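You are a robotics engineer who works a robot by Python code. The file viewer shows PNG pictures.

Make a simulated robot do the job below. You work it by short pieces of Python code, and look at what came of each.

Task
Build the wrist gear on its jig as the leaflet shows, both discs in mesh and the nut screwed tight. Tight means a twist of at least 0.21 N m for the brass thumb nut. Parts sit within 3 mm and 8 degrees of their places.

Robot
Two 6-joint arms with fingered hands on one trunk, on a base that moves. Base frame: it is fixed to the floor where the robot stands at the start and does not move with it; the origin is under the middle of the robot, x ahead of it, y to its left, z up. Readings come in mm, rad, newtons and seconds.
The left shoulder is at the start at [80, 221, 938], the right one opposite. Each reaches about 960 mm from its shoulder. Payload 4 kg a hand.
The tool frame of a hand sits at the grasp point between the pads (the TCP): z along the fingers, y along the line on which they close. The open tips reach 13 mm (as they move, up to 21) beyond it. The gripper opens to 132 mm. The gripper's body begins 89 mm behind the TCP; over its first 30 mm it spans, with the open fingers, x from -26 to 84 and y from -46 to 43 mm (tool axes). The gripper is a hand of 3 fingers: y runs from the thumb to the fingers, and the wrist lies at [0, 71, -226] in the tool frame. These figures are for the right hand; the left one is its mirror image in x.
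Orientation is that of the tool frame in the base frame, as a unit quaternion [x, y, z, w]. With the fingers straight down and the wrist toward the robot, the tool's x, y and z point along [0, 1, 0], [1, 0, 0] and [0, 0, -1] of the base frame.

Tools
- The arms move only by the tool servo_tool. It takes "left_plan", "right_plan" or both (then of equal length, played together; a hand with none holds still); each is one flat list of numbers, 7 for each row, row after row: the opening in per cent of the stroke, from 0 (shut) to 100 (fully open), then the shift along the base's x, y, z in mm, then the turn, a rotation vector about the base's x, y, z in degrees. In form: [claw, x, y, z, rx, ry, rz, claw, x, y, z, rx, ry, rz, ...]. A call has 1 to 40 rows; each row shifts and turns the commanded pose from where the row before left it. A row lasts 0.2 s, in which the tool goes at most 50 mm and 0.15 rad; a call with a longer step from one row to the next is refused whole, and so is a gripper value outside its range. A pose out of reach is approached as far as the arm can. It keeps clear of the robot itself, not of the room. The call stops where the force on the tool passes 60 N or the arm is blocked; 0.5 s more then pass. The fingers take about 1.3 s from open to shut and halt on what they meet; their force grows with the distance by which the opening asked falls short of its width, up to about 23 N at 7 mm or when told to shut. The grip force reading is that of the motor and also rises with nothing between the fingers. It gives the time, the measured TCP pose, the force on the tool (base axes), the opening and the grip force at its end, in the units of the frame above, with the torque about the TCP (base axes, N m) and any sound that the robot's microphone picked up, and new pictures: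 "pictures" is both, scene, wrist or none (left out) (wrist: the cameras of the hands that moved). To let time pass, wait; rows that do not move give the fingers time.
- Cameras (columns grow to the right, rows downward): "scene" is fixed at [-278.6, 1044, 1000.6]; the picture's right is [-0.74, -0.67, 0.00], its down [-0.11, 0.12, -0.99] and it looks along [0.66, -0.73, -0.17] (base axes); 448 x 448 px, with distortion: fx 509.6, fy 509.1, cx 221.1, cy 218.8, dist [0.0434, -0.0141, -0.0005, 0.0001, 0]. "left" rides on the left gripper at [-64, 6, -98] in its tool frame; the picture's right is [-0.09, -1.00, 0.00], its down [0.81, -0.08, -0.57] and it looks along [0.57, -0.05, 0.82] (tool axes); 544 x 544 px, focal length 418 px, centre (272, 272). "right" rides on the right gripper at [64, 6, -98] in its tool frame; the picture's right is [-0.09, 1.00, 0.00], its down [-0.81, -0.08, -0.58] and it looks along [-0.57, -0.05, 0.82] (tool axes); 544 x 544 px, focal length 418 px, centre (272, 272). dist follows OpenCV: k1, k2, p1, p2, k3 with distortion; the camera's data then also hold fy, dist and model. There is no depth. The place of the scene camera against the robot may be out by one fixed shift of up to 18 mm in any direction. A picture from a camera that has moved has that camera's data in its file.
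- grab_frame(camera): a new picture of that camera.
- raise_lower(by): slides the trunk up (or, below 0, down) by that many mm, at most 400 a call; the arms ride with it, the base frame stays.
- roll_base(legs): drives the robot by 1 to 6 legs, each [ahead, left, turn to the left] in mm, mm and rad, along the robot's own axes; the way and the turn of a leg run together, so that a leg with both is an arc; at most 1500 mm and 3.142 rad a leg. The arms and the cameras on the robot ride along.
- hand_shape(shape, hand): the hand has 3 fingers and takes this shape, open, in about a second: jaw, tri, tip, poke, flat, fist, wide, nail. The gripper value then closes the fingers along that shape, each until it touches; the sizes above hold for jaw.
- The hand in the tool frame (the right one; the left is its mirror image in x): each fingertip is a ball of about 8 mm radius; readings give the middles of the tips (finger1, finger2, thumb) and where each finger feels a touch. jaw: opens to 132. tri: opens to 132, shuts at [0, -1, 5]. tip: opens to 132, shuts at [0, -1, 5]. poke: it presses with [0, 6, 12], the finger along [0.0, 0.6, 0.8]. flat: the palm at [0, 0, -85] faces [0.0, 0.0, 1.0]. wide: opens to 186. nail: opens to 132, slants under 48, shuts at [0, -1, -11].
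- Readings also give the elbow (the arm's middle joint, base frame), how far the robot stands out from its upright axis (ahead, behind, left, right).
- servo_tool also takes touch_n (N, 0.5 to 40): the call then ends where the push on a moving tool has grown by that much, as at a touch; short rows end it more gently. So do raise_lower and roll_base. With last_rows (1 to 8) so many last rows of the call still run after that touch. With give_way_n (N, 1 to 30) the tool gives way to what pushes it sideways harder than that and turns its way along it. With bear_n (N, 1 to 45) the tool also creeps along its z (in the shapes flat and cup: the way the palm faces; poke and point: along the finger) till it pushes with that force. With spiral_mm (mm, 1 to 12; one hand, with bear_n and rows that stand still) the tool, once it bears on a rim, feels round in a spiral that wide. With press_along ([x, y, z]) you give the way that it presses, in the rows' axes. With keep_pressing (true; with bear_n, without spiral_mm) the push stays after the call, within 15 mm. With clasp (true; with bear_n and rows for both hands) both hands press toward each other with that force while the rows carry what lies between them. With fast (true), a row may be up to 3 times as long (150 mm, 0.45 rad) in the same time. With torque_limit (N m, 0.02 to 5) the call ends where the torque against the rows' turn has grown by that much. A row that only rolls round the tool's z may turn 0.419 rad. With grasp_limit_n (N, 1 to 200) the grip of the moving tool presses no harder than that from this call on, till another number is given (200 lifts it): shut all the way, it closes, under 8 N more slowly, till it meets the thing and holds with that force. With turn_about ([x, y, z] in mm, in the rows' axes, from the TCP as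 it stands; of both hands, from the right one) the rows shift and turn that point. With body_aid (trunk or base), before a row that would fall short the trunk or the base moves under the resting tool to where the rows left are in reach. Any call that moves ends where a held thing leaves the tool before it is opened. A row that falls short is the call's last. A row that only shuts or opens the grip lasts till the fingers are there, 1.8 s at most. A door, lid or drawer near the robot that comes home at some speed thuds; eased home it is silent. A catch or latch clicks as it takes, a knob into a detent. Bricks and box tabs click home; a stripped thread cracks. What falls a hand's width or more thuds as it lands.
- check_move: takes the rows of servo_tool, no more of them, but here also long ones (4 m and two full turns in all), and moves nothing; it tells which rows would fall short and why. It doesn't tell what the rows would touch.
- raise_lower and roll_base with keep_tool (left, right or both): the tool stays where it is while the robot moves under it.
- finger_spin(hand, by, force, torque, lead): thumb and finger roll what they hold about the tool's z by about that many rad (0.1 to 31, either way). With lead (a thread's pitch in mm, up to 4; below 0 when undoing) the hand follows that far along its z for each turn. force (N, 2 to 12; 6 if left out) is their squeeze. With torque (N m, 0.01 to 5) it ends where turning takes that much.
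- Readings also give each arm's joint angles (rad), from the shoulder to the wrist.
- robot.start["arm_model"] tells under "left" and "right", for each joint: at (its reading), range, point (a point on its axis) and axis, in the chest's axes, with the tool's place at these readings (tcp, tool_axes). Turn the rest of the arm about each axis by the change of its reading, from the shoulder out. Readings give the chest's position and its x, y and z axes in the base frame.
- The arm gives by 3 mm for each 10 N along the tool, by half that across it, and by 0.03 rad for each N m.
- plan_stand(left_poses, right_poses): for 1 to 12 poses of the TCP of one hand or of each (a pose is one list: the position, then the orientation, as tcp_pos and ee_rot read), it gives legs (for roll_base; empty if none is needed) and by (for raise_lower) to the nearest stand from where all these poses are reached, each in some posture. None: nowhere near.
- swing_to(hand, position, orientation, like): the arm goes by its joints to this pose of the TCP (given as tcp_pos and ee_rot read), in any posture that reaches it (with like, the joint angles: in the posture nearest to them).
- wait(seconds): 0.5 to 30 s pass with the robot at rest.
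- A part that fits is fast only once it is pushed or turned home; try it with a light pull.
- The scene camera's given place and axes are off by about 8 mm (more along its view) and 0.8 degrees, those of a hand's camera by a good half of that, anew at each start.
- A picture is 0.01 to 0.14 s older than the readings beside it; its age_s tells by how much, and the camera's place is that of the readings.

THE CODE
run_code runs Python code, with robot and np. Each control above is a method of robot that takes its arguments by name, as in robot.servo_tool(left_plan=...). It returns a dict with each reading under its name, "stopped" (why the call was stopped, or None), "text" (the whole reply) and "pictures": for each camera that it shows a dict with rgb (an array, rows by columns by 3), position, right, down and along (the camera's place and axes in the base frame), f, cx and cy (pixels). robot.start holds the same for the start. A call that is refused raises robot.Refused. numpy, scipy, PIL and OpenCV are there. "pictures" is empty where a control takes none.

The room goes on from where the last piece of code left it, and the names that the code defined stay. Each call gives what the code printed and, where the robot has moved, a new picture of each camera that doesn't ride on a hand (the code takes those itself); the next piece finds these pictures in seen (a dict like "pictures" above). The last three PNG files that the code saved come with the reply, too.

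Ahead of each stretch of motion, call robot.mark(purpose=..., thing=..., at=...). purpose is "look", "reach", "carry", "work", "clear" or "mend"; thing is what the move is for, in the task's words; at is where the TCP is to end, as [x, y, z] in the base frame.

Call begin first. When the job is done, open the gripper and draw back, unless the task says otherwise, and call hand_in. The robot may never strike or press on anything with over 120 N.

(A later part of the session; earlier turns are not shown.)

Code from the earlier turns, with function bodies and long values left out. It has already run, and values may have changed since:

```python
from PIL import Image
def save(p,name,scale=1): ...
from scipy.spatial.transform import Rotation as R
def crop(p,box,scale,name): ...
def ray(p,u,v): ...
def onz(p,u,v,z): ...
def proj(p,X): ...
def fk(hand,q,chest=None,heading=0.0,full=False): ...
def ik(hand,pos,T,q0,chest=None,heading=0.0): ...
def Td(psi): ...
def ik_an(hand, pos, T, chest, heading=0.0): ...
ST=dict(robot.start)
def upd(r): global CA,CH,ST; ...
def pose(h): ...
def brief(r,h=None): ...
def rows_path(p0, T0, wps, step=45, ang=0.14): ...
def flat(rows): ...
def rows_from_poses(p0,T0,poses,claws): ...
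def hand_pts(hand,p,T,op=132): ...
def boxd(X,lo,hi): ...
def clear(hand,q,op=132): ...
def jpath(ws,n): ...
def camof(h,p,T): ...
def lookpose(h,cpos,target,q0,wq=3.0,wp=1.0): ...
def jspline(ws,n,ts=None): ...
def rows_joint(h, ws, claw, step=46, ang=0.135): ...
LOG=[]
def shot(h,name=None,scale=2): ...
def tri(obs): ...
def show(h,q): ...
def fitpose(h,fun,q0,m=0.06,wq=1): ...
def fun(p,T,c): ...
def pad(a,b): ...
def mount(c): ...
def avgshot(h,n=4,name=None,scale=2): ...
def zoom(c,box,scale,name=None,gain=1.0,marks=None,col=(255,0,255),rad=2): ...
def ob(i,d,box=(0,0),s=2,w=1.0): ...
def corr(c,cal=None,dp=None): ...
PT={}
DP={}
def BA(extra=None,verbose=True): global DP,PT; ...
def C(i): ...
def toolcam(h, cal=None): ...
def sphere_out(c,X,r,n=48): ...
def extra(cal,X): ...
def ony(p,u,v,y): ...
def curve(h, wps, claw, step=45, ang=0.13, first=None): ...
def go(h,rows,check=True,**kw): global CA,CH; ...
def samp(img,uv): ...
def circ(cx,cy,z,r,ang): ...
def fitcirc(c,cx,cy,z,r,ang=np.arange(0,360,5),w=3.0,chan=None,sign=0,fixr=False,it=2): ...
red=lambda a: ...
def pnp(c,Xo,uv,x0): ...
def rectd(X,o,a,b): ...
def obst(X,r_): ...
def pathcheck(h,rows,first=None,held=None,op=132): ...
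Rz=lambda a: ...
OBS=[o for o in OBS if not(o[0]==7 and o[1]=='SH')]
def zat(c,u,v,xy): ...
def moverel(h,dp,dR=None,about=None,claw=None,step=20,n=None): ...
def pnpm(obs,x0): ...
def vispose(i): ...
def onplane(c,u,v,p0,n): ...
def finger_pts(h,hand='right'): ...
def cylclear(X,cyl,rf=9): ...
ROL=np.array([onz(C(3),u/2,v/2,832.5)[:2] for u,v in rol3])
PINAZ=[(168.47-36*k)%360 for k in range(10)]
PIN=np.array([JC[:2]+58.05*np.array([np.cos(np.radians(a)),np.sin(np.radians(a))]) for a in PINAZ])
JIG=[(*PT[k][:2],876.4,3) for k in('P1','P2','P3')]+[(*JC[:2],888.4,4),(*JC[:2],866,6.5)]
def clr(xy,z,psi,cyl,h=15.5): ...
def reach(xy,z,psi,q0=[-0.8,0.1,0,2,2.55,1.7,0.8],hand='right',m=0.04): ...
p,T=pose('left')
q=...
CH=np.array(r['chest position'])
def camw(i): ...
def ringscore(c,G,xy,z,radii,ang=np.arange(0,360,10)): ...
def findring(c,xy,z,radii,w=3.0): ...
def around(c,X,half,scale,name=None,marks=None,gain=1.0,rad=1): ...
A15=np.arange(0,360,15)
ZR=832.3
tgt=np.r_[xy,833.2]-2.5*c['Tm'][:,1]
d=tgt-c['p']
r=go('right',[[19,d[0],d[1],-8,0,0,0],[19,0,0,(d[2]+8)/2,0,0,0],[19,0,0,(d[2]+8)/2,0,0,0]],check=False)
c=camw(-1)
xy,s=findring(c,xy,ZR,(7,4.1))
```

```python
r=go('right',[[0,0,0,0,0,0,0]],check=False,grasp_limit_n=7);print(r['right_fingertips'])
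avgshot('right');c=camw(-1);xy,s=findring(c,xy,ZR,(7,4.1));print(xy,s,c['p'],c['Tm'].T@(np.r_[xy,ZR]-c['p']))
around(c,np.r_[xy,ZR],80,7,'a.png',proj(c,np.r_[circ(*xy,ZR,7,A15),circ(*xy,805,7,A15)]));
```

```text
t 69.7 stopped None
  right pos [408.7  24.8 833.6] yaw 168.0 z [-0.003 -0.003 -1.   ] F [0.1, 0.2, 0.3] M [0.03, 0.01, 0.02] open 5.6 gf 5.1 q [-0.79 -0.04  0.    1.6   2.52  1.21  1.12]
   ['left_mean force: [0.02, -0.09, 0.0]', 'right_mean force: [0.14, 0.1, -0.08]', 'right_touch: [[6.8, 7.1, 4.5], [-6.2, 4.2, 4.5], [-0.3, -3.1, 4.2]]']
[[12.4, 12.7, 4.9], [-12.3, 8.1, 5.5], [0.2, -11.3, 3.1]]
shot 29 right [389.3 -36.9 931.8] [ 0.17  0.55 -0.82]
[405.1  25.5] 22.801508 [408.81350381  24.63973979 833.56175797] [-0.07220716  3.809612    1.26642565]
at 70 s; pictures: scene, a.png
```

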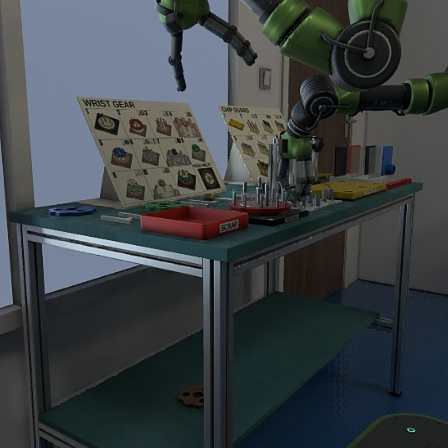

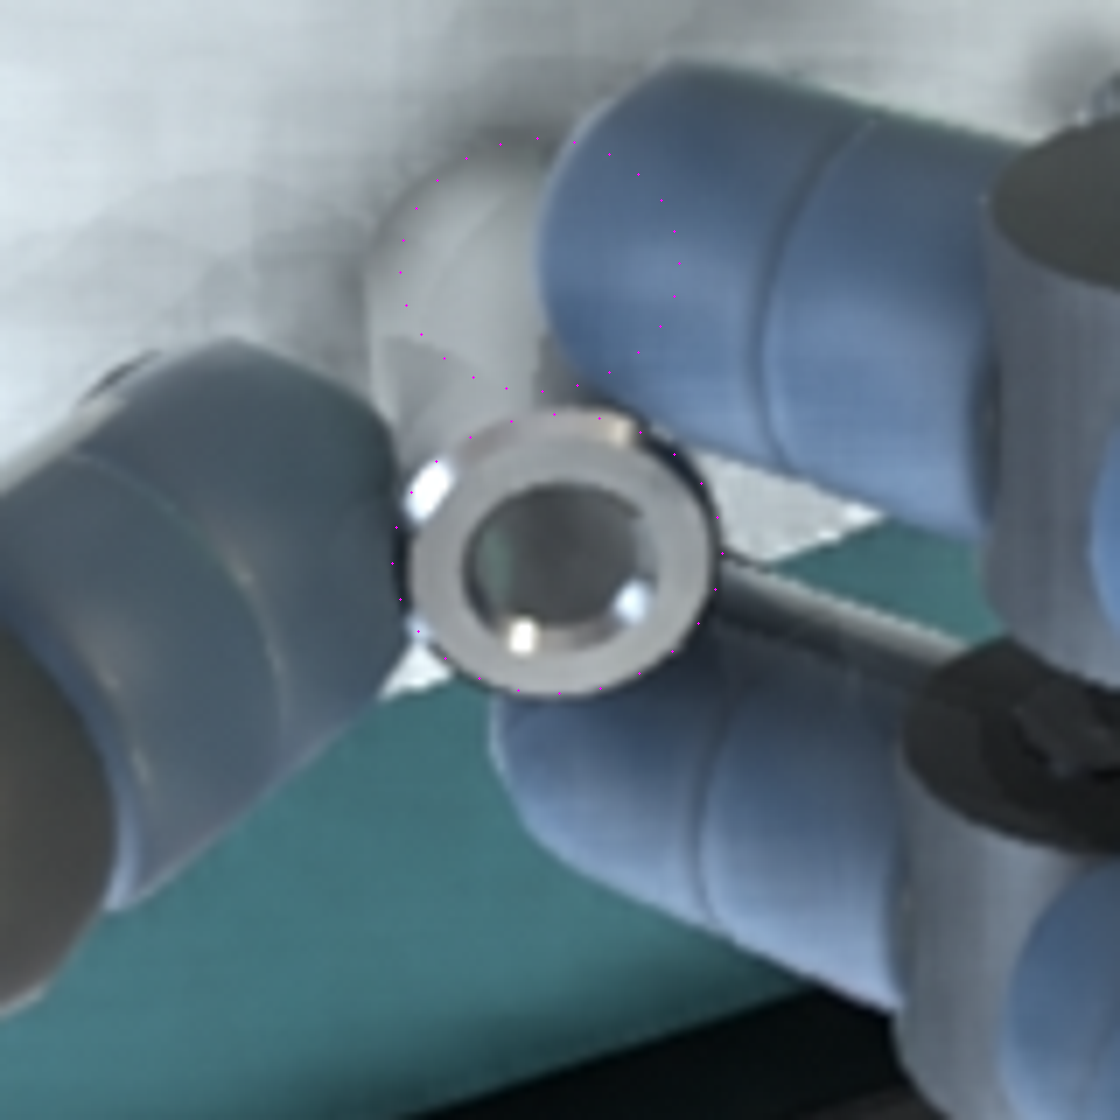

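```python
PLAN=[(9,168,7,185),(3,165,9,185),(4,165,1,155),(6,160,5,178),(5,165,3,170),(2,160,2,140),(1,120,4,100),(0,165,8,150),(8,110,6,108),(7,150,0,135)]
done=[]
for k,a,j,b in PLAN:
    cyl=JIG+[(*PIN[m],856.2,7) if m in done else (*PIN[m],858,2.5) for m in range(10) if m!=j]
    print(k,j,b,[(dz,round(clr(PIN[j],857+dz,b,cyl,15.5),1)) for dz in (0,4,8,12)],reach(PIN[j],912,b),reach(ROL[k],865,a));done.append(j)
def held_T(psi,axis_t):
    # hand orientation at this yaw that makes the held axis (tool frame, pointing down) vertical
    a=np.array(axis_t,float);a/=np.linalg.norm(a);v=np.cross(a,[0,0,1.]);return Td(psi)@R.from_rotvec(v/max(np.linalg.norm(v),1e-9)*np.arcsin(np.linalg.norm(v))).as_matrix()
ax=np.array([0.,-1.4,27.5]);top=np.array([0.3,3.8,1.3])
T=held_T(185,ax);pt=np.r_[PIN[7],858+23+27.5]-T@top
p0,T0=pose('right')
robot.mark(purpose='carry',thing='roller',at=[*map(float,PIN[7]),857])
rows=curve('right',[(p0+[0,0,30],T0),((p0+pt)/2*[1,1,0]+[0,0,898],Td(177)),(pt,T)],0,step=25)
r=go('right',rows)
avgshot('right',name='a.png');avgshot('left');c=camw(-2)
zoom(c,(170,130,390,350),5,'b.png');zoom(LOG[-1],(220,60,400,220),6,'c.png')
```

```text
9 7 185 [(0, np.float64(-1.5)), (4, np.float64(1.6)), (8, np.float64(4.7)), (12, np.float64(6.8))] True True
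3 9 185 [(0, np.float64(9.3)), (4, np.float64(10.3)), (8, np.float64(11.6)), (12, np.float64(13.0))] True True
4 1 155 [(0, np.float64(10.8)), (4, np.float64(10.8)), (8, np.float64(10.8)), (12, np.float64(10.8))] True True
6 5 178 [(0, np.float64(5.2)), (4, np.float64(5.9)), (8, np.float64(6.0)), (12, np.float64(6.1))] True True
5 3 170 [(0, np.float64(3.8)), (4, np.float64(6.1)), (8, np.float64(8.6)), (12, np.float64(11.3))] True True
2 2 140 [(0, np.float64(3.3)), (4, np.float64(4.5)), (8, np.float64(5.0)), (12, np.float64(6.6))] True True
1 4 100 [(0, np.float64(-3.8)), (4, np.float64(-1.1)), (8, np.float64(1.7)), (12, np.float64(4.7))] True True
0 8 150 [(0, np.float64(-3.1)), (4, np.float64(0.0)), (8, np.float64(3.0)), (12, np.float64(6.1))] True True
8 6 108 [(0, np.float64(-0.8)), (4, np.float64(0.6)), (8, np.float64(2.5)), (12, np.float64(4.7))] False True
7 0 135 [(0, np.float64(6.8)), (4, np.float64(6.8)), (8, np.float64(7.3)), (12, np.float64(8.5))] True True
t 71.4 stopped None
  right pos [415.4 101.7 907.5] yaw 184.8 z [-0.046 -0.006 -0.999] F [0.5, -0.2, -1.2] M [-0.05, -0.05, -0.02] open 4.0 gf 7.5 q [-0.86  0.1   0.    1.67  2.68  1.31  0.79]
   ['right_touch: [[6.0, 6.9, 5.4], [-5.1, 4.6, 4.9], [1.4, -2.4, 3.3]]']
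shot 30 right [ 419.8   38.4 1006.1] [-0.03  0.57 -0.82]
shot 31 left [ 372.1  424.3 1149.2] [ 0.17 -0.89 -0.42]
at 71 s; pictures: scene, a.png, b.png, c.png
```

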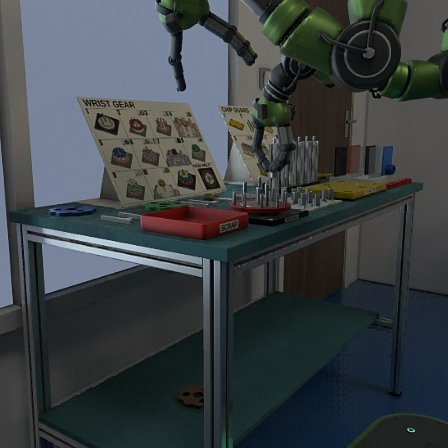

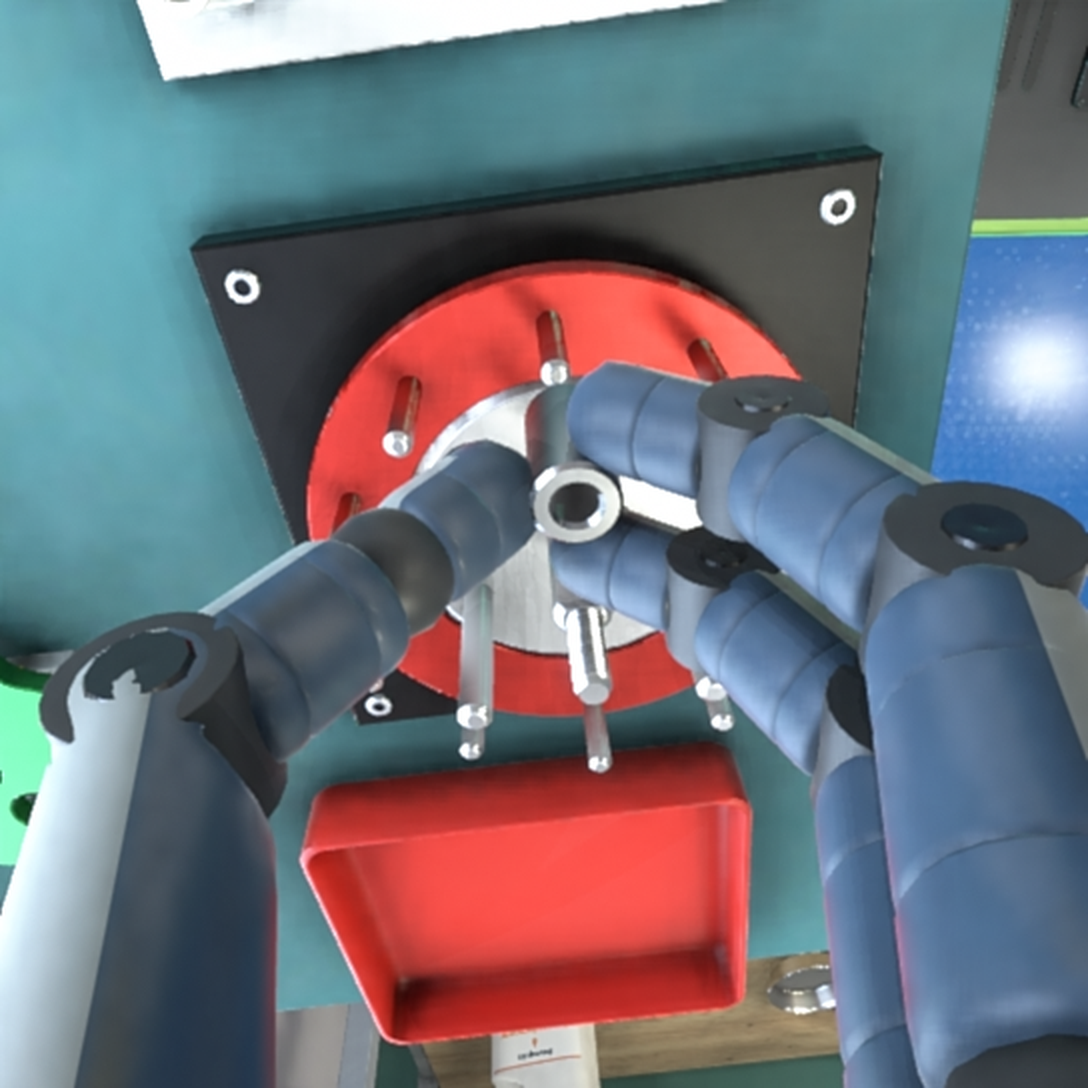

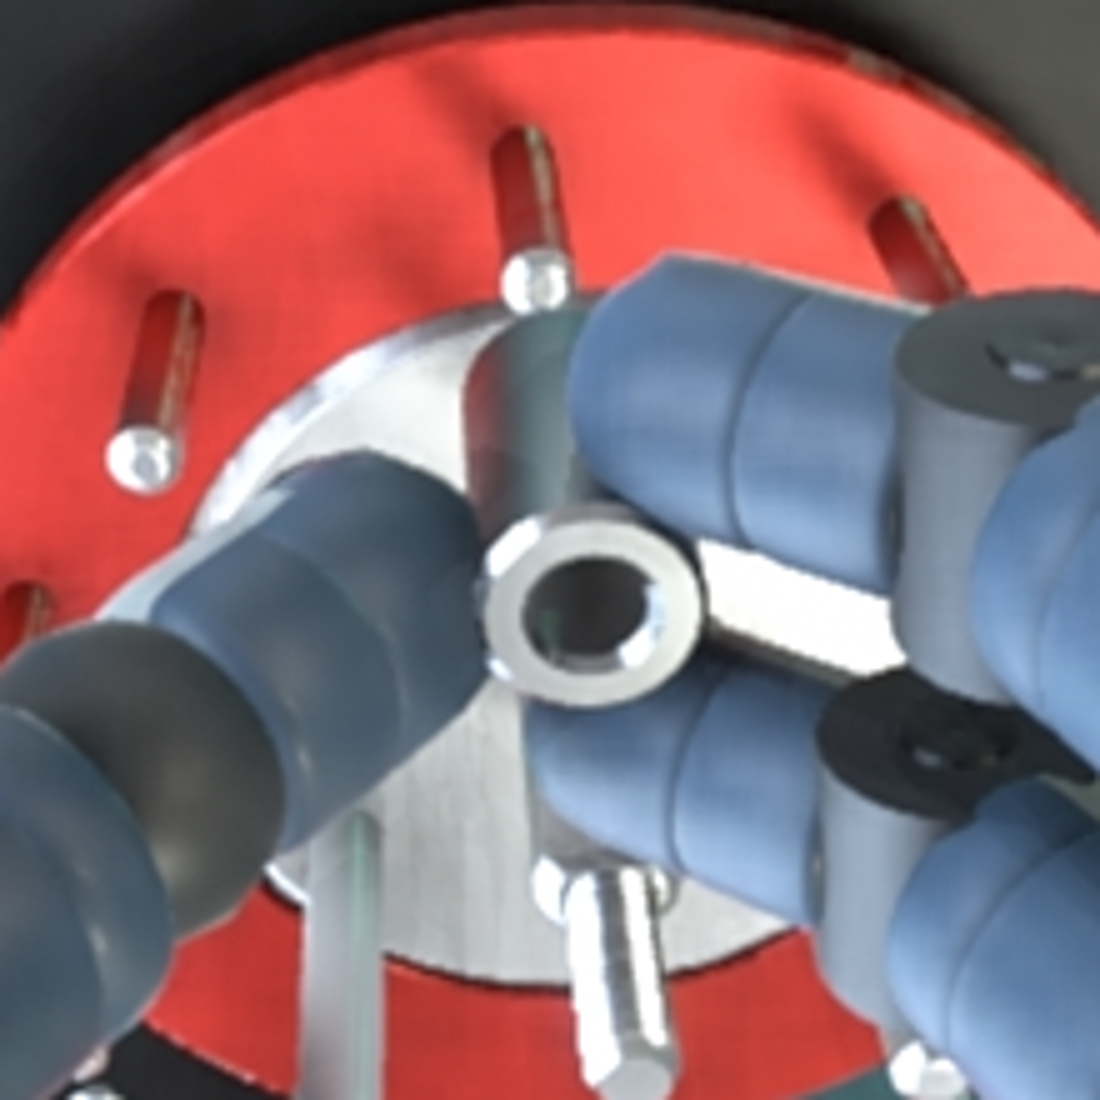

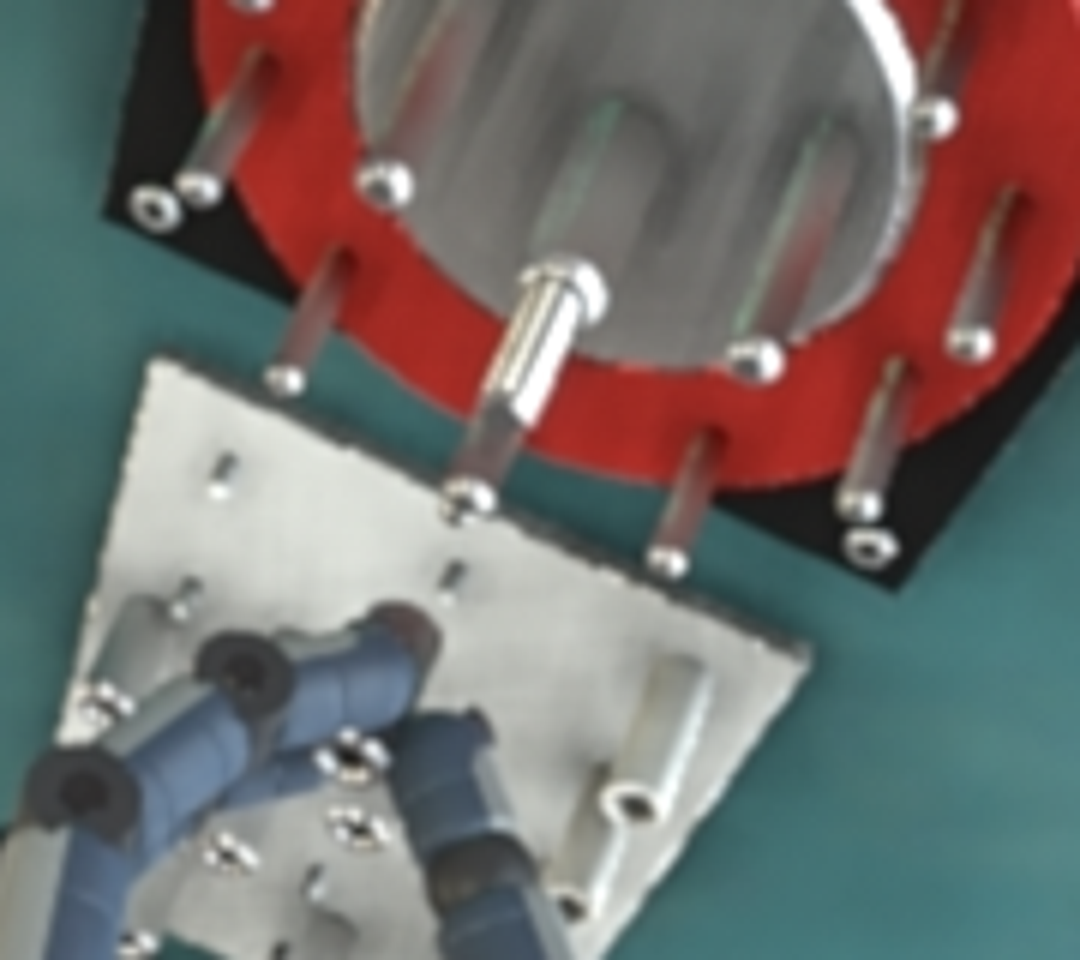

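```python
def tcam(i):
    d=dict(toolcam(LOG[i]['hand']));d['rgb']=LOG[i]['rgb'];return d
def cyl_edges(tc,top,bot,r_,arc,n=10):
    # points and outward normals of the bottom arc and of the thumb-side outline (tool frame)
    a=np.radians(arc);nb=np.stack([np.cos(a),np.sin(a),0*a],1);Pb=bot+ (r_-0.15)*nb-[0,0,0.4]
    v=(tc['position']-bot)[:2];D=np.linalg.norm(v);az=np.arctan2(v[1],v[0])-np.arccos(r_/D);ns=np.array([np.cos(az),np.sin(az),0])
    s=np.linspace(0.5,0.95,n)[:,None];Ps=top+(bot-top)*s+r_*ns
    return np.r_[Pb,Ps],np.r_[nb,np.tile(ns,(n,1))]
def fitheld(i,r_=7,L=27.5,zt=1.3,rin=4.1,g=(0,3.8),arc=np.arange(-85,-4,5),wb=3.2):
    tc=tcam(i);xy,s=findring(tc,g,zt,(r_,rin),w=2.4);top=np.r_[xy,zt];G=tc['rgb'].astype(np.float32)
    def sc(b):
        P_,N=cyl_edges(tc,top,np.r_[b,zt+L],r_,arc);d=samp(G,np.stack([proj(tc,P_-0.3*N),proj(tc,P_+0.3*N)],1))
        return np.sqrt(np.abs(d[:,0]-d[:,1]).sum(-1)).mean()
    best=xy.copy()
    for ww,st in ((wb,0.3),(0.3,0.1)):
        gg=np.arange(-ww,ww+1e-6,st);cand=[best+[a,b] for a in gg for b in gg];best=cand[int(np.argmax([sc(q) for q in cand]))]
    bot=np.r_[best,zt+L]
    mk=np.r_[proj(tc,circ(*top,r_,A15)),proj(tc,cyl_edges(tc,top,bot,r_,arc)[0])]
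    return top,bot,mk
top,bot,mk=fitheld(-2);print(top,bot)
c=camw(-2)
pin,s=findring(c,PIN[7],857.5,(2.6,),w=2.4);print(pin,PIN[7],s)
mk=np.r_[mk,proj(c,circ(*pin,857.5,2.6,A15[::2]))]
zoom(c,(240,165,330,280),10,'a.png',marks=mk)
print('bottom in world',c['p']+c['Tm']@bot,'axis',c['Tm']@(bot-top)/27.5)
cl=camw(-1);W=lambda X:c['p']+X@c['Tm'].T
zoom(cl,(255,125,325,195),14,'b.png',marks=np.r_[proj(cl,W(circ(*bot,7,A15))),proj(cl,[np.r_[PIN[k],858] for k in range(10)])])
```

```text
[-0.4  3.3  1.3] [ 0.2  2.5 28.8]
[412.64124613 102.16972088] [412.04124613 101.66972088] 15.601608
bottom in world [411.85458224 101.50402745 878.93653877] axis [-0.01682822 -0.02518945 -1.00020229]
at 71 s; pictures: a.png, b.png
```

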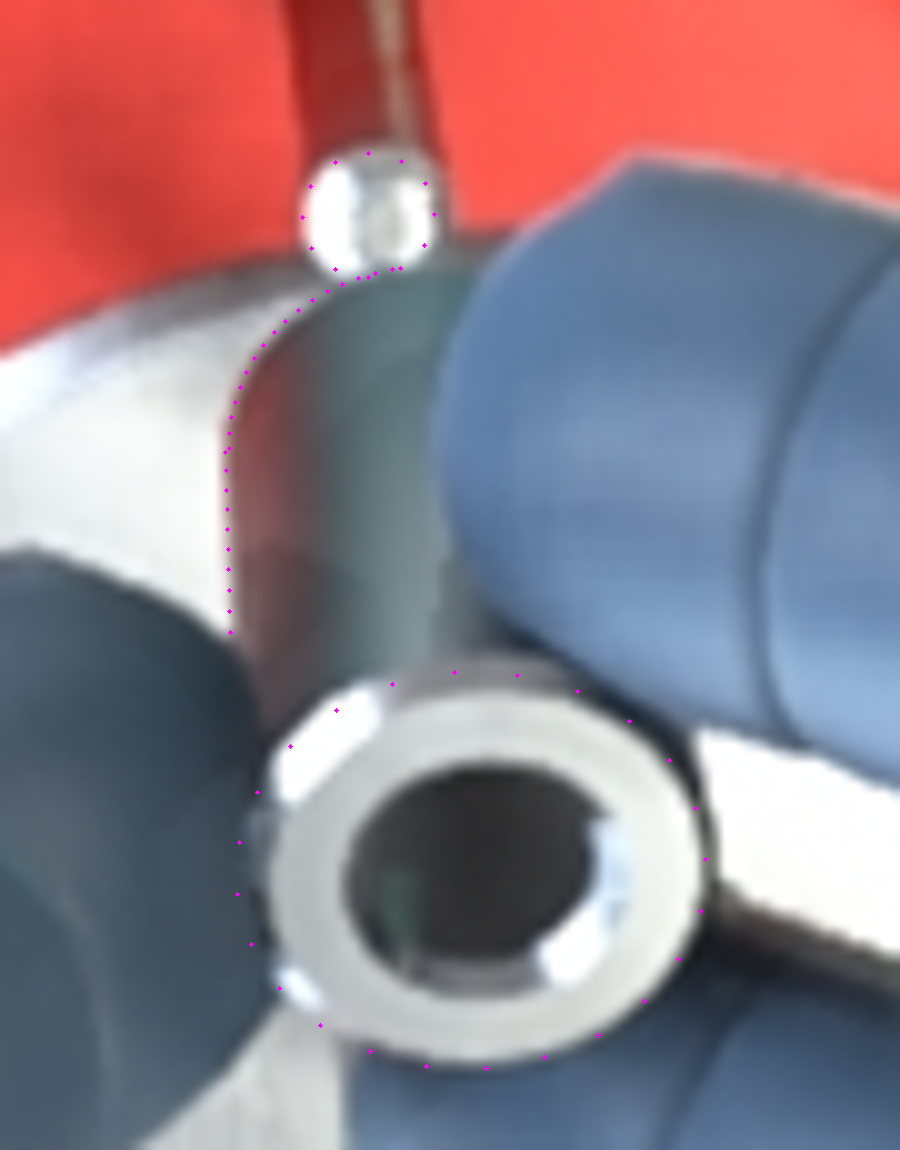

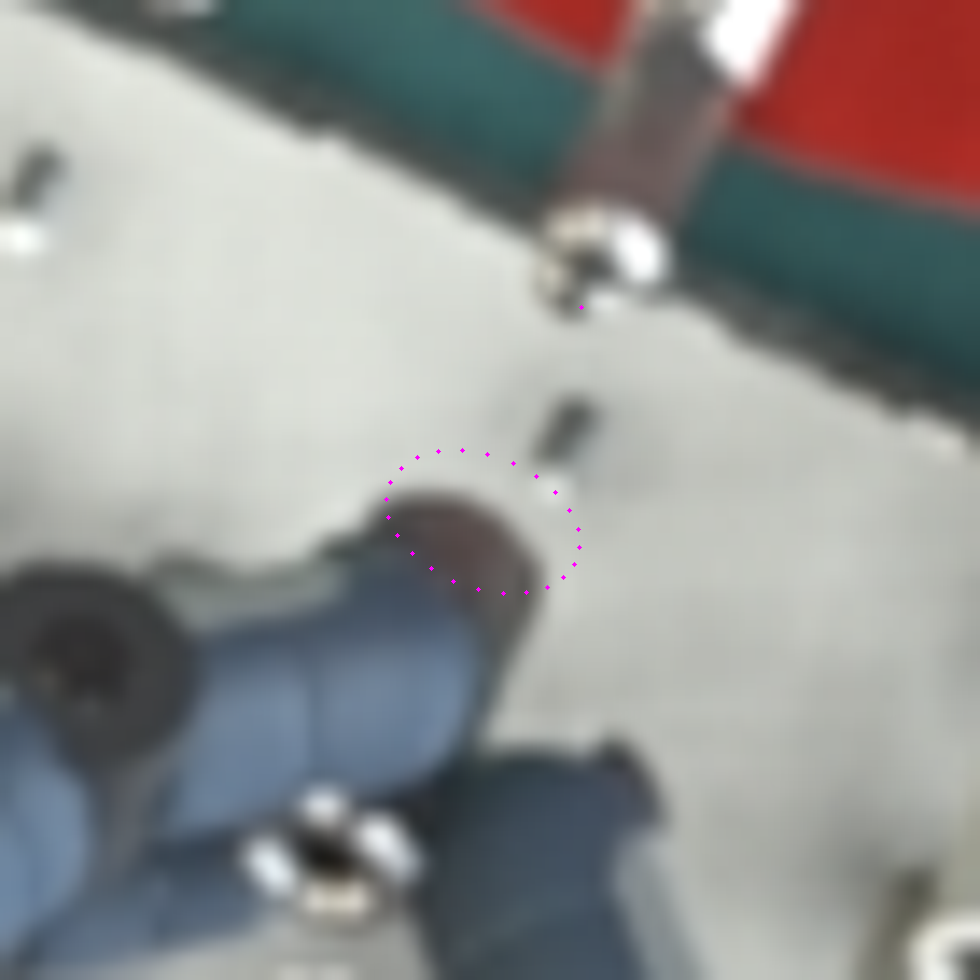

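```python
ob(30,dict(sC=(241,287),sD=(838,207),sB=(377,706),P1=(472,716),SH=(594,688),v6=(398,443),v7=(554,372),v3=(470,750),v2=(599,764),v1=(721,723),tr1=(165,80)))
ob(31,dict(sD=(154,208),sC=(870,547),P2=(386,185),P1=(756,360),P3=(469,497),v9=(198,187),v8=(285,379),v6=(667,561),v5=(859,504),v4=(970,343),v3=(934,118),slv1=(633,804),tr2=(149,364),tr1=(811,660),R8=(352,760),R6=(104,704)),(220,60),6)
ob(27,dict(sB=(886,80),sC=(730,303),sD=(490,189),cov2=(764,505),spc=(915,481),nut12=(922,630),lfR=(861,596),P2=(569,181),P1=(692,240),R9=(547,334),slv1=(651,388),v2=(682,96),v0=(523,118)))
ob(22,dict(tr2=(773,318)));ob(24,dict(tr2=(836,362)));ob(3,dict(tr1=(723,573)))
BA(extra,False)
for k in ('tr1','tr2','R9','R8','R6','slv1','v7','sC','sD'): print(k,PT[k].round(1))
c=camw(30);cl=camw(31);print(c['p'],LOG[30]['tcp'])
W=lambda X:c['p']+X@c['Tm'].T
ims=[]
for L in (27.5,25):
    top,bot,mk=fitheld(30,L=L);print(top,bot,W(bot))
    ims.append(zoom(cl,(270,140,310,190),14,marks=np.r_[proj(cl,W(circ(*bot,7,A15))),proj(cl,[np.r_[PIN[k],858] for k in range(10)])]))
Image.fromarray(np.concatenate(ims,1)).save('a.png')
```

```text
cal [ 3.42 -3.46  1.28 -0.32 -0.06  0.29] [-1.72  1.65 -5.97  0.02  0.15 -0.15] 
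sd [0.47 0.43 0.44 0.07 0.08 0.08 0.4  0.44 0.46 0.09 0.08 0.07] cost 222.63474360006109
big [(3, 'nut10', array([-1.6,  1. ])), (20, 'SH', array([-0.6, -3.2])), (20, 'v5', array([0.1, 1.1])), (22, 'P1', array([-1.7, -0.1])), (27, 'spc', array([0. , 2.6])), (30, 'SH', array([-0.8,  1.1])), (31, 'R8', array([-16.3,  -2.9]))]
tr1 [492.3  56.  805.1]
tr2 [353.3  39.2 806.7]
R9 [405.8  23.9 832.6]
R8 [405.7 -16.5 833.1]
R6 [375.3 -30.2 833. ]
slv1 [474.3  36.1 840.5]
v7 [411.8 102.4 857.6]
sC [482.7  97.7 813.4]
sD [343.3  82.  813.5]
[415.35894355 102.02226946 908.76288629] [415.4 101.7 907.5]
[-0.5  3.4  1.3] [-2.72004641e-15  2.60000000e+00  2.88000000e+01] [411.30171661 101.58675096 880.13511597]
[-0.5  3.4  1.3] [ 1.3  2.8 26.3] [411.341082   100.29313444 882.64609321]
at 71 s; pictures: a.png
```

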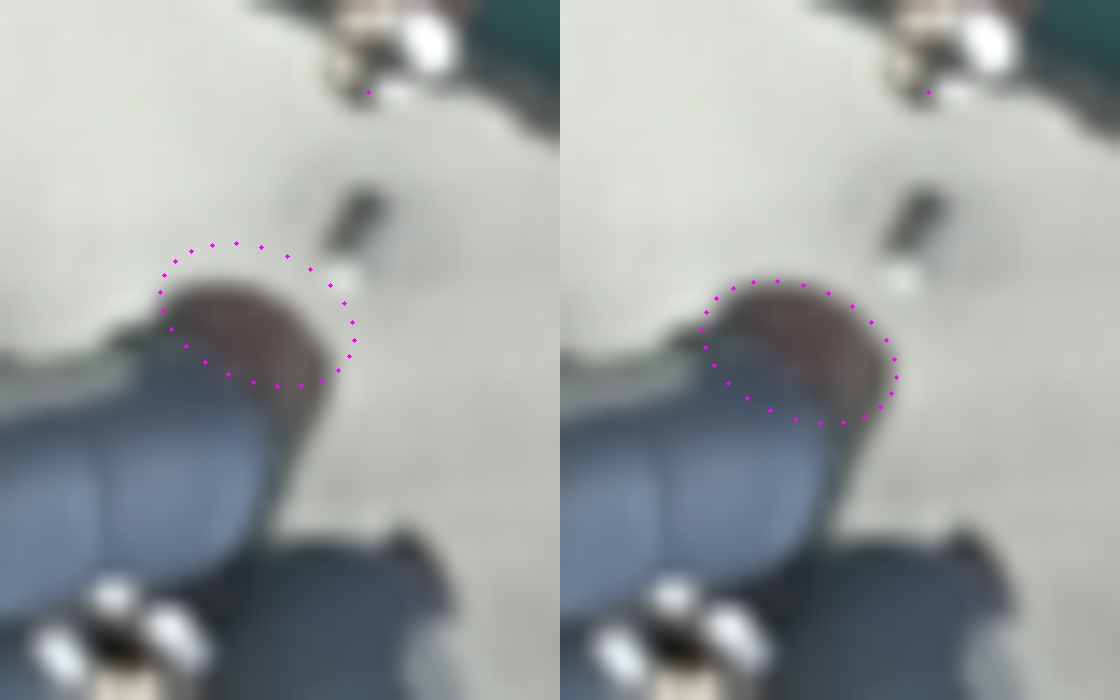

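```python
OBS=[o for o in OBS if not(o[0]==31 and o[1]=='R8') and not (o[0]==20 and o[1]=='SH') and not (o[0]==27 and o[1]=='spc')]
BA(extra,False)
JC=np.r_[np.mean([PT[k] for k in('P1','P2','P3')],0)[:2],828.6];print(JC,np.mean([PT['v%d'%k] for k in range(10)],0))
r=go('right',[[0,0.6,1.7,-10,0,0,0],[0,0,0,-10,0,0,0]],check=False)
r=go('right',[[0,0,0,-2,0,0,0]]*4+[[0,0,0,-4,0,0,0]]*4,check=False,touch_n=3.5)
avgshot('right');zoom(LOG[-1],(170,130,390,350),5,'a.png');
```

```text
cal [ 3.38 -3.53  1.34 -0.34 -0.05  0.28] [-1.67  1.69 -5.99  0.02  0.14 -0.14] 
sd [0.47 0.44 0.44 0.07 0.08 0.08 0.4  0.44 0.46 0.09 0.08 0.06] cost 136.2562064035156
big [(3, 'nut10', array([-1.7,  1. ])), (18, 'SH', array([ 0.4, -1.3])), (22, 'P1', array([-1.7, -0.2]))]
[405.56114559 159.69991843 828.6       ] [405.32153419 160.04663757 858.03427389]
t 72.4 stopped None
  right pos [416.2 103.  887.9] yaw 184.8 z [-0.048 -0.005 -0.999] F [-0.2, 0.1, -1.1] M [0.0, 0.01, 0.0] open 4.0 gf 6.9 q [-0.86  0.1   0.    1.61  2.68  1.25  0.82]
   ['right_touch: [[7.6, 6.7, 4.7], [-4.6, 5.4, 5.5], [1.4, -3.2, 4.1]]']
t 74.5 stopped None
  right pos [416.3 103.3 866.5] yaw 184.8 z [-0.048 -0.005 -0.999] F [-0.7, -0.2, -0.2] M [0.03, -0.01, -0.05] open 4.1 gf 7.0 q [-0.86  0.1   0.    1.54  2.67  1.19  0.85]
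   ['right_touch: [[6.6, 6.5, 5.9], [-5.0, 6.0, 5.1], [0.6, -3.0, 4.8]]']
shot 32 right [419.6  39.9 964. ] [-0.03  0.57 -0.82]
at 74 s; pictures: scene, a.png
```

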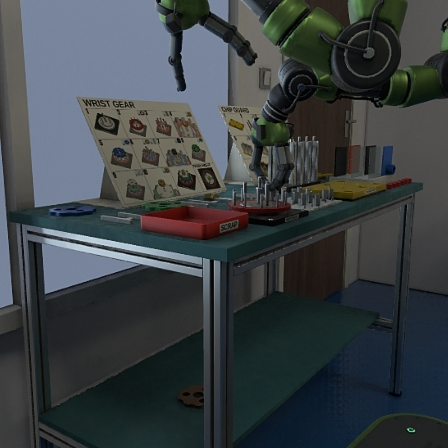

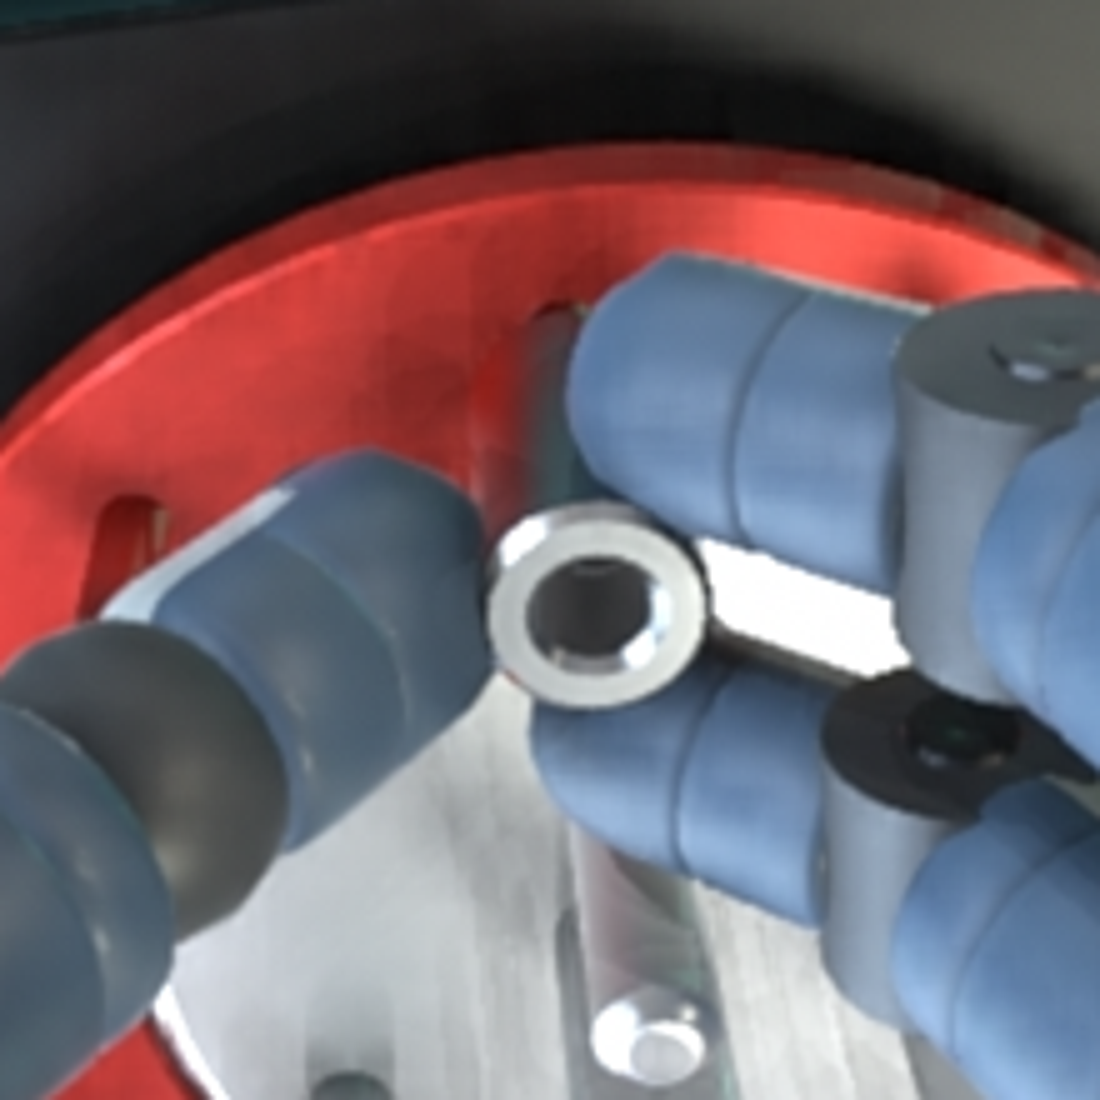

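```python
PIN=np.array([np.array([405.45,159.85])+58.05*np.array([np.cos(np.radians(a)),np.sin(np.radians(a))]) for a in PINAZ])
ZR=832.8;OP=12
def quiet(h,rows,**kw):
    import io,contextlib
    with contextlib.redirect_stdout(io.StringIO()): r=go(h,rows,**kw)
    if r['stopped'] or 'heard' in r['text']: print('  !!',r['stopped'],[l for l in r['text'].split('\n') if 'heard' in l],ST[h+'_tcp_pos'],ST[h+'_contact_force'])
    return r
def qshot(h,n=3):
    import io,contextlib
    with contextlib.redirect_stdout(io.StringIO()): avgshot(h,n)
    return len(LOG)-1
def yawof(T): return np.degrees(np.arctan2(T[1,1],T[0,1]))%360
def release_and_go(xy,psi,z=860,thing='roller',zs=905,op=OP,yoff=3.5):
    p,T=pose('right')
    robot.mark(purpose='clear',thing=thing,at=[float(p[0]),float(p[1]),zs])
    quiet('right',[[op,0,0,0,0,0,0]],check=False)
    T1=Td(psi);p1=np.r_[xy,z]-yoff*T1[:,1];a=yawof(T);u=(p1-p)*[1,1,0];D=np.linalg.norm(u);u/=D
    wps=[(np.r_[p[:2],zs-12],T),(np.r_[p[:2],zs]+u*25,Td(a+(psi-a)*0.12)),(np.r_[p1[:2],min(zs,z+28)]-u*min(50,D*0.35),Td(a+(psi-a)*0.85)),(p1,T1)]
    rows=curve('right',wps,op,step=32)
    robot.mark(purpose='reach',thing=thing,at=[*map(float,xy),833])
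    return quiet('right',rows)
def locate(xy,z=ZR,radii=(7,4.1),name='a.png',w=3.2):
    i=qshot('right');c=camw(i);f,s=findring(c,xy,z,radii,w=w);print('found',f.round(1),'expected',np.round(xy,1),'score %.1f'%s,'tcp',c['p'].round(1))
    im=around(c,np.r_[f,z],70,4,name,proj(c,circ(*f,z,radii[0],A15)));return f,c,im
quiet('right',[[0,0,0,-2.5,0,0,0]],check=False)
release_and_go(ROL[3],165)
f,c,im=locate(ROL[3]);i=qshot('left');zoom(LOG[i],(220,0,420,180),5,'b.png');
```

```text
found [ 404.8 -113.8] expected [ 405.4 -114.6] score 23.1 tcp [ 404.9 -117.1  861.1]
at 79 s; pictures: scene, a.png, b.png
```

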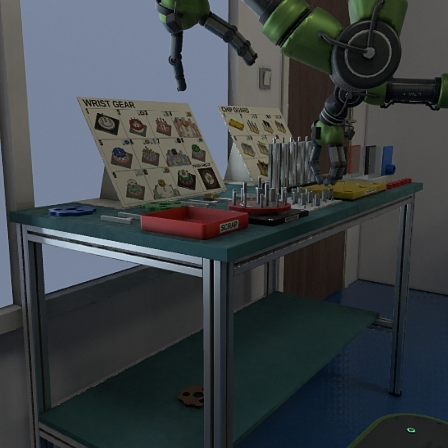

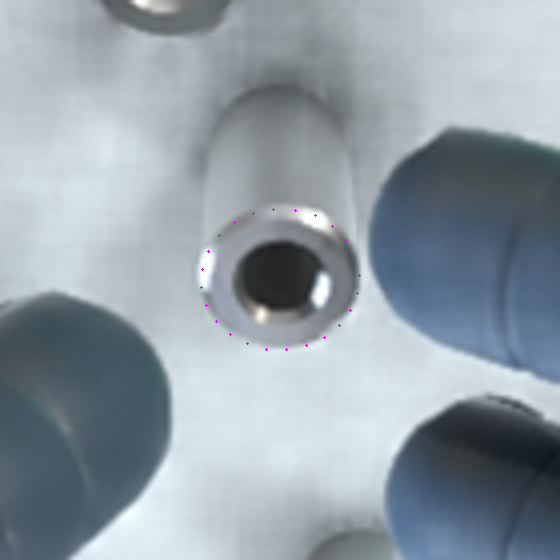

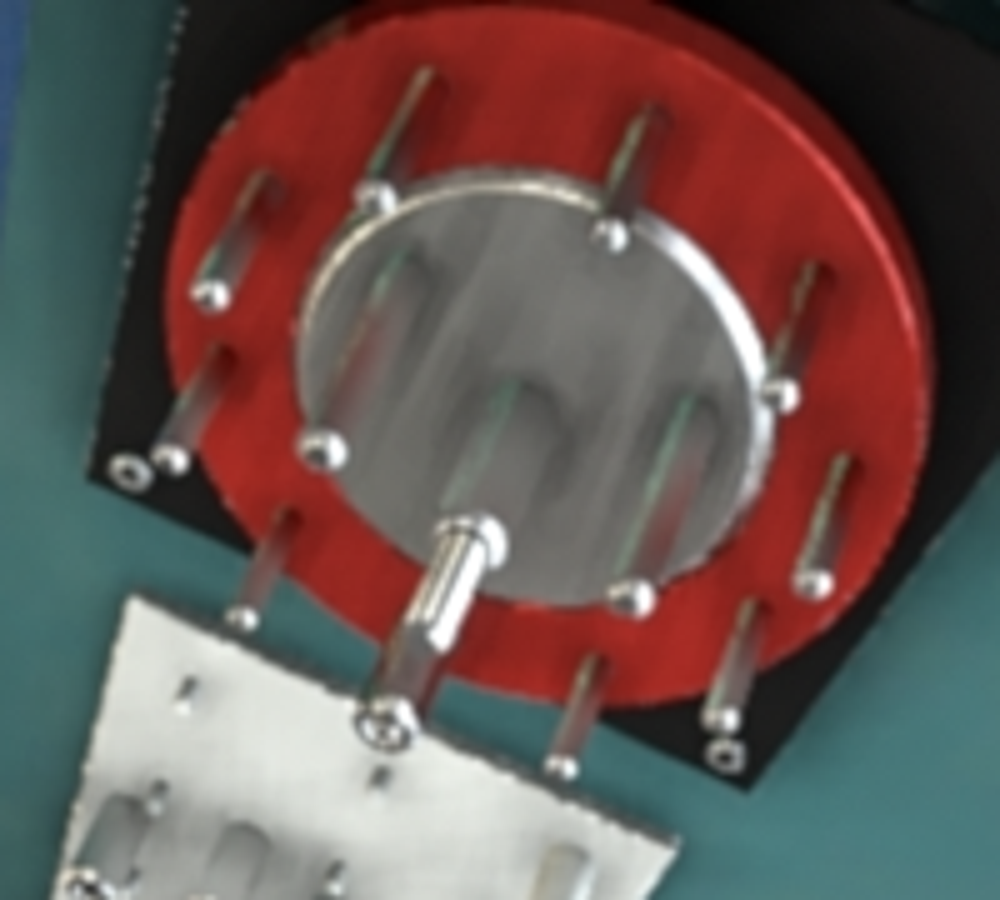

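```python
def grip(f,c,z=833.4,off=(0.2,3.4),op=OP,zr=ZR,radii=(7,4.1),N=7):
    d=np.r_[f,z]-c['Tm']@np.r_[off,0]-c['p'];
    quiet('right',[[op,d[0],d[1],-5,0,0,0],[op,0,0,(d[2]+5)/2,0,0,0],[op,0,0,(d[2]+5)/2,0,0,0]],check=False)
    c=camw(qshot('right'));g,s=findring(c,f,zr,radii,w=2.4);t=c['Tm'].T@(np.r_[g,zr]-c['p']);print('before closing, in tool',t.round(1),'score %.1f'%s)
    e=t[:2]-off
    if np.abs(e).max()>1.0:
        dd=c['Tm'][:,:2]@e;quiet('right',[[op,dd[0],dd[1],0,0,0,0]],check=False);print('  recentred',e.round(1));t[:2]=off
    r=quiet('right',[[0,0,0,0,0,0,0]],check=False,grasp_limit_n=N);print('open',r['right_opening'],'gf',r['right_grasp_force'],r.get('right_touch'))
    return t
def carry(xy,psi,t0,zb=881.5,L=25.6,thing='roller',r_=7,rin=4.1,zs=None,zend=857):
    i=qshot('right');tc=tcam(i);g,s=findring(tc,t0[:2],t0[2],(r_,rin),w=2.4);top=np.r_[g,t0[2]];bot=np.r_[t0[:2],t0[2]+L]
    ax=(bot-top)*[0.5,0.7,1];T=held_T(psi,ax);pt=np.r_[xy,zb]-T@bot;p0,T0=pose('right');a=yawof(T0)
    u=(pt-p0)*[1,1,0];D=np.linalg.norm(u);u/=D;zs=max(pt[2],918 if xy[1]>125 else 0) if zs is None else zs
    wps=[(p0+[0,0,38],T0),(np.r_[p0[:2],zs-10]+u*min(45,0.3*D),Td(a+(psi-a)*0.25)),(np.r_[pt[:2],zs]-u*22,Td(a+(psi-a)*0.92)),(pt,T)]
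    robot.mark(purpose='carry',thing=thing,at=[*map(float,xy),zend])
    r=quiet('right',curve('right',wps,0,step=30));return top
def sight(xy,top0,name='a.png',L=25.6,r_=7,rin=4.1,zp=857.5,rp=2.6):
    i=qshot('right');top,bot,mk=fitheld(i,r_=r_,L=L,zt=top0[2],rin=rin,g=top0[:2]);c=camw(i)
    pin,s=findring(c,xy,zp,(rp,),w=2.4);b=c['p']+c['Tm']@bot;ax=c['Tm']@(bot-top)/L
    print('top',top.round(1),'bot',bot.round(1),'axis',ax.round(3),'| pin',pin.round(1),'exp',np.round(xy,1),'s %.1f'%s,'| shift',(pin-b[:2]).round(1),'gap %.1f'%(b[2]-zp),'open',ST['right_opening'])
    im=zoom(c,(235,160,335,285),7,name,marks=np.r_[mk,proj(c,circ(*pin,zp,rp,A15[::2]))]);return pin-b[:2],b[2]-zp,im
t0=grip(f,c);top=carry(PIN[9],185,t0);sh,gap,im=sight(PIN[9],top)
save(LOG[-1],'b.png',2)
```

```text
before closing, in tool [-0.4  3.7 -0.1] score 24.8
open 6.3 gf 5.2 [[7.0, 8.0, 4.9], [-6.5, 7.8, 5.2], [-0.6, -2.5, 4.0]]
top [-0.8  4.2 -0.1] bot [ 0.4  3.3 25.5] axis [ 0.007 -0.043 -1.001] | pin [353.1 134.9] exp [352.6 135.8] s 14.9 | shift [-1.3  0.5] gap 23.7 open 5.0
at 84 s; pictures: scene, a.png, b.png
```

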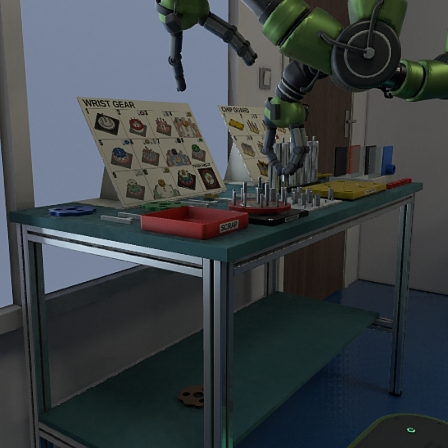

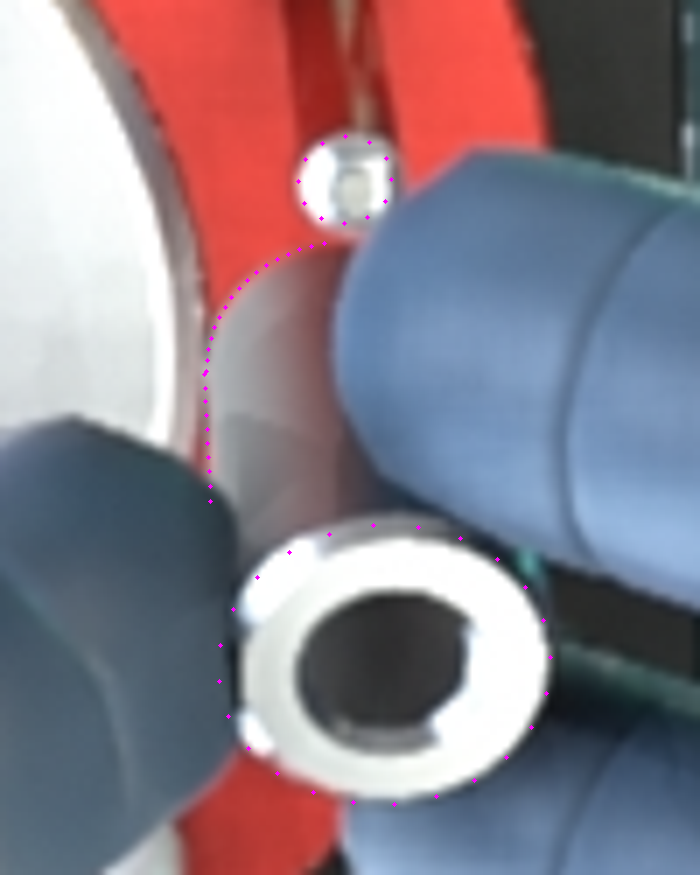

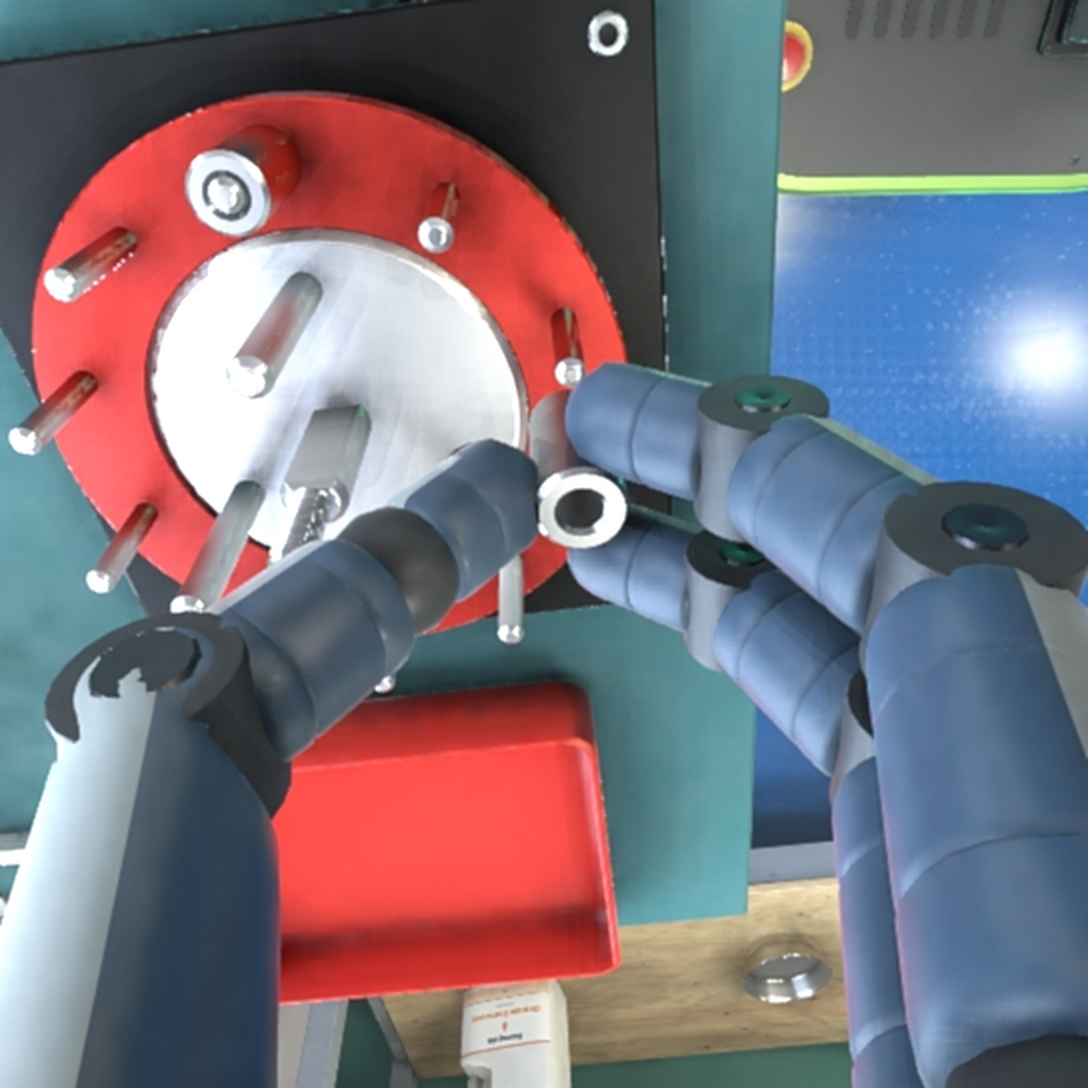

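```python
def insert(sh,gap,dz,depth=28.9,tn=3.5):
    a=gap-3.5
    quiet('right',[[0,sh[0],sh[1],-a/2,0,0,0],[0,0,0,-a/2,0,0,0]],check=False)
    rest=3.5+depth-dz-8;n=int(np.ceil(rest/4.5));z0=ST['right_tcp_pos'][2]
    r=quiet('right',[[0,0,0,-2,0,0,0]]*4+[[0,0,0,-rest/n,0,0,0]]*n,check=False,touch_n=tn)
    dn=z0-ST['right_tcp_pos'][2];print('went down %.1f of %.1f'%(dn,rest+8),'F',r['right_contact_force'],'z',ST['right_tcp_pos'][2]);return dn>min(rest+8-3,22)
def cycle(k,a,j,b,name='a.png'):
    global top,sh,gap
    release_and_go(ROL[k],a);f,c,im1=locate(ROL[k],name=None)
    t0=grip(f,c);top=carry(PIN[j],b,t0);sh,gap,im2=sight(PIN[j],top,None,rp=2.85)
    H=max(im1.shape[0],im2.shape[0]);Image.fromarray(np.concatenate([np.pad(im,((0,H-im.shape[0]),(0,0),(0,0))) for im in (im1,im2)],1)).save(name)
if insert(sh,gap,2.0): cycle(4,165,1,155)
```

```text
went down 29.9 of 30.4 F [0.4, -0.3, -0.1] z 856.6
found [ 404.5 -142.6] expected [ 404.7 -143.1] score 18.9 tcp [ 408.9 -144.6  859.8]
before closing, in tool [-0.6  3.6  0.4] score 22.2
open 4.8 gf 4.2 [[6.0, 6.6, 5.4], [-6.2, 6.9, 4.6], [0.2, -2.7, 4.0]]
top [-2.1  3.9  0.4] bot [-0.3  2.9 26. ] axis [-1.000e-03 -4.700e-02 -1.002e+00] | pin [365.7 202.3] exp [366.3 202.7] s 14.2 | shift [ 0.3 -0.2] gap 23.2 open 4.7
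at 97 s; pictures: scene, a.png
```

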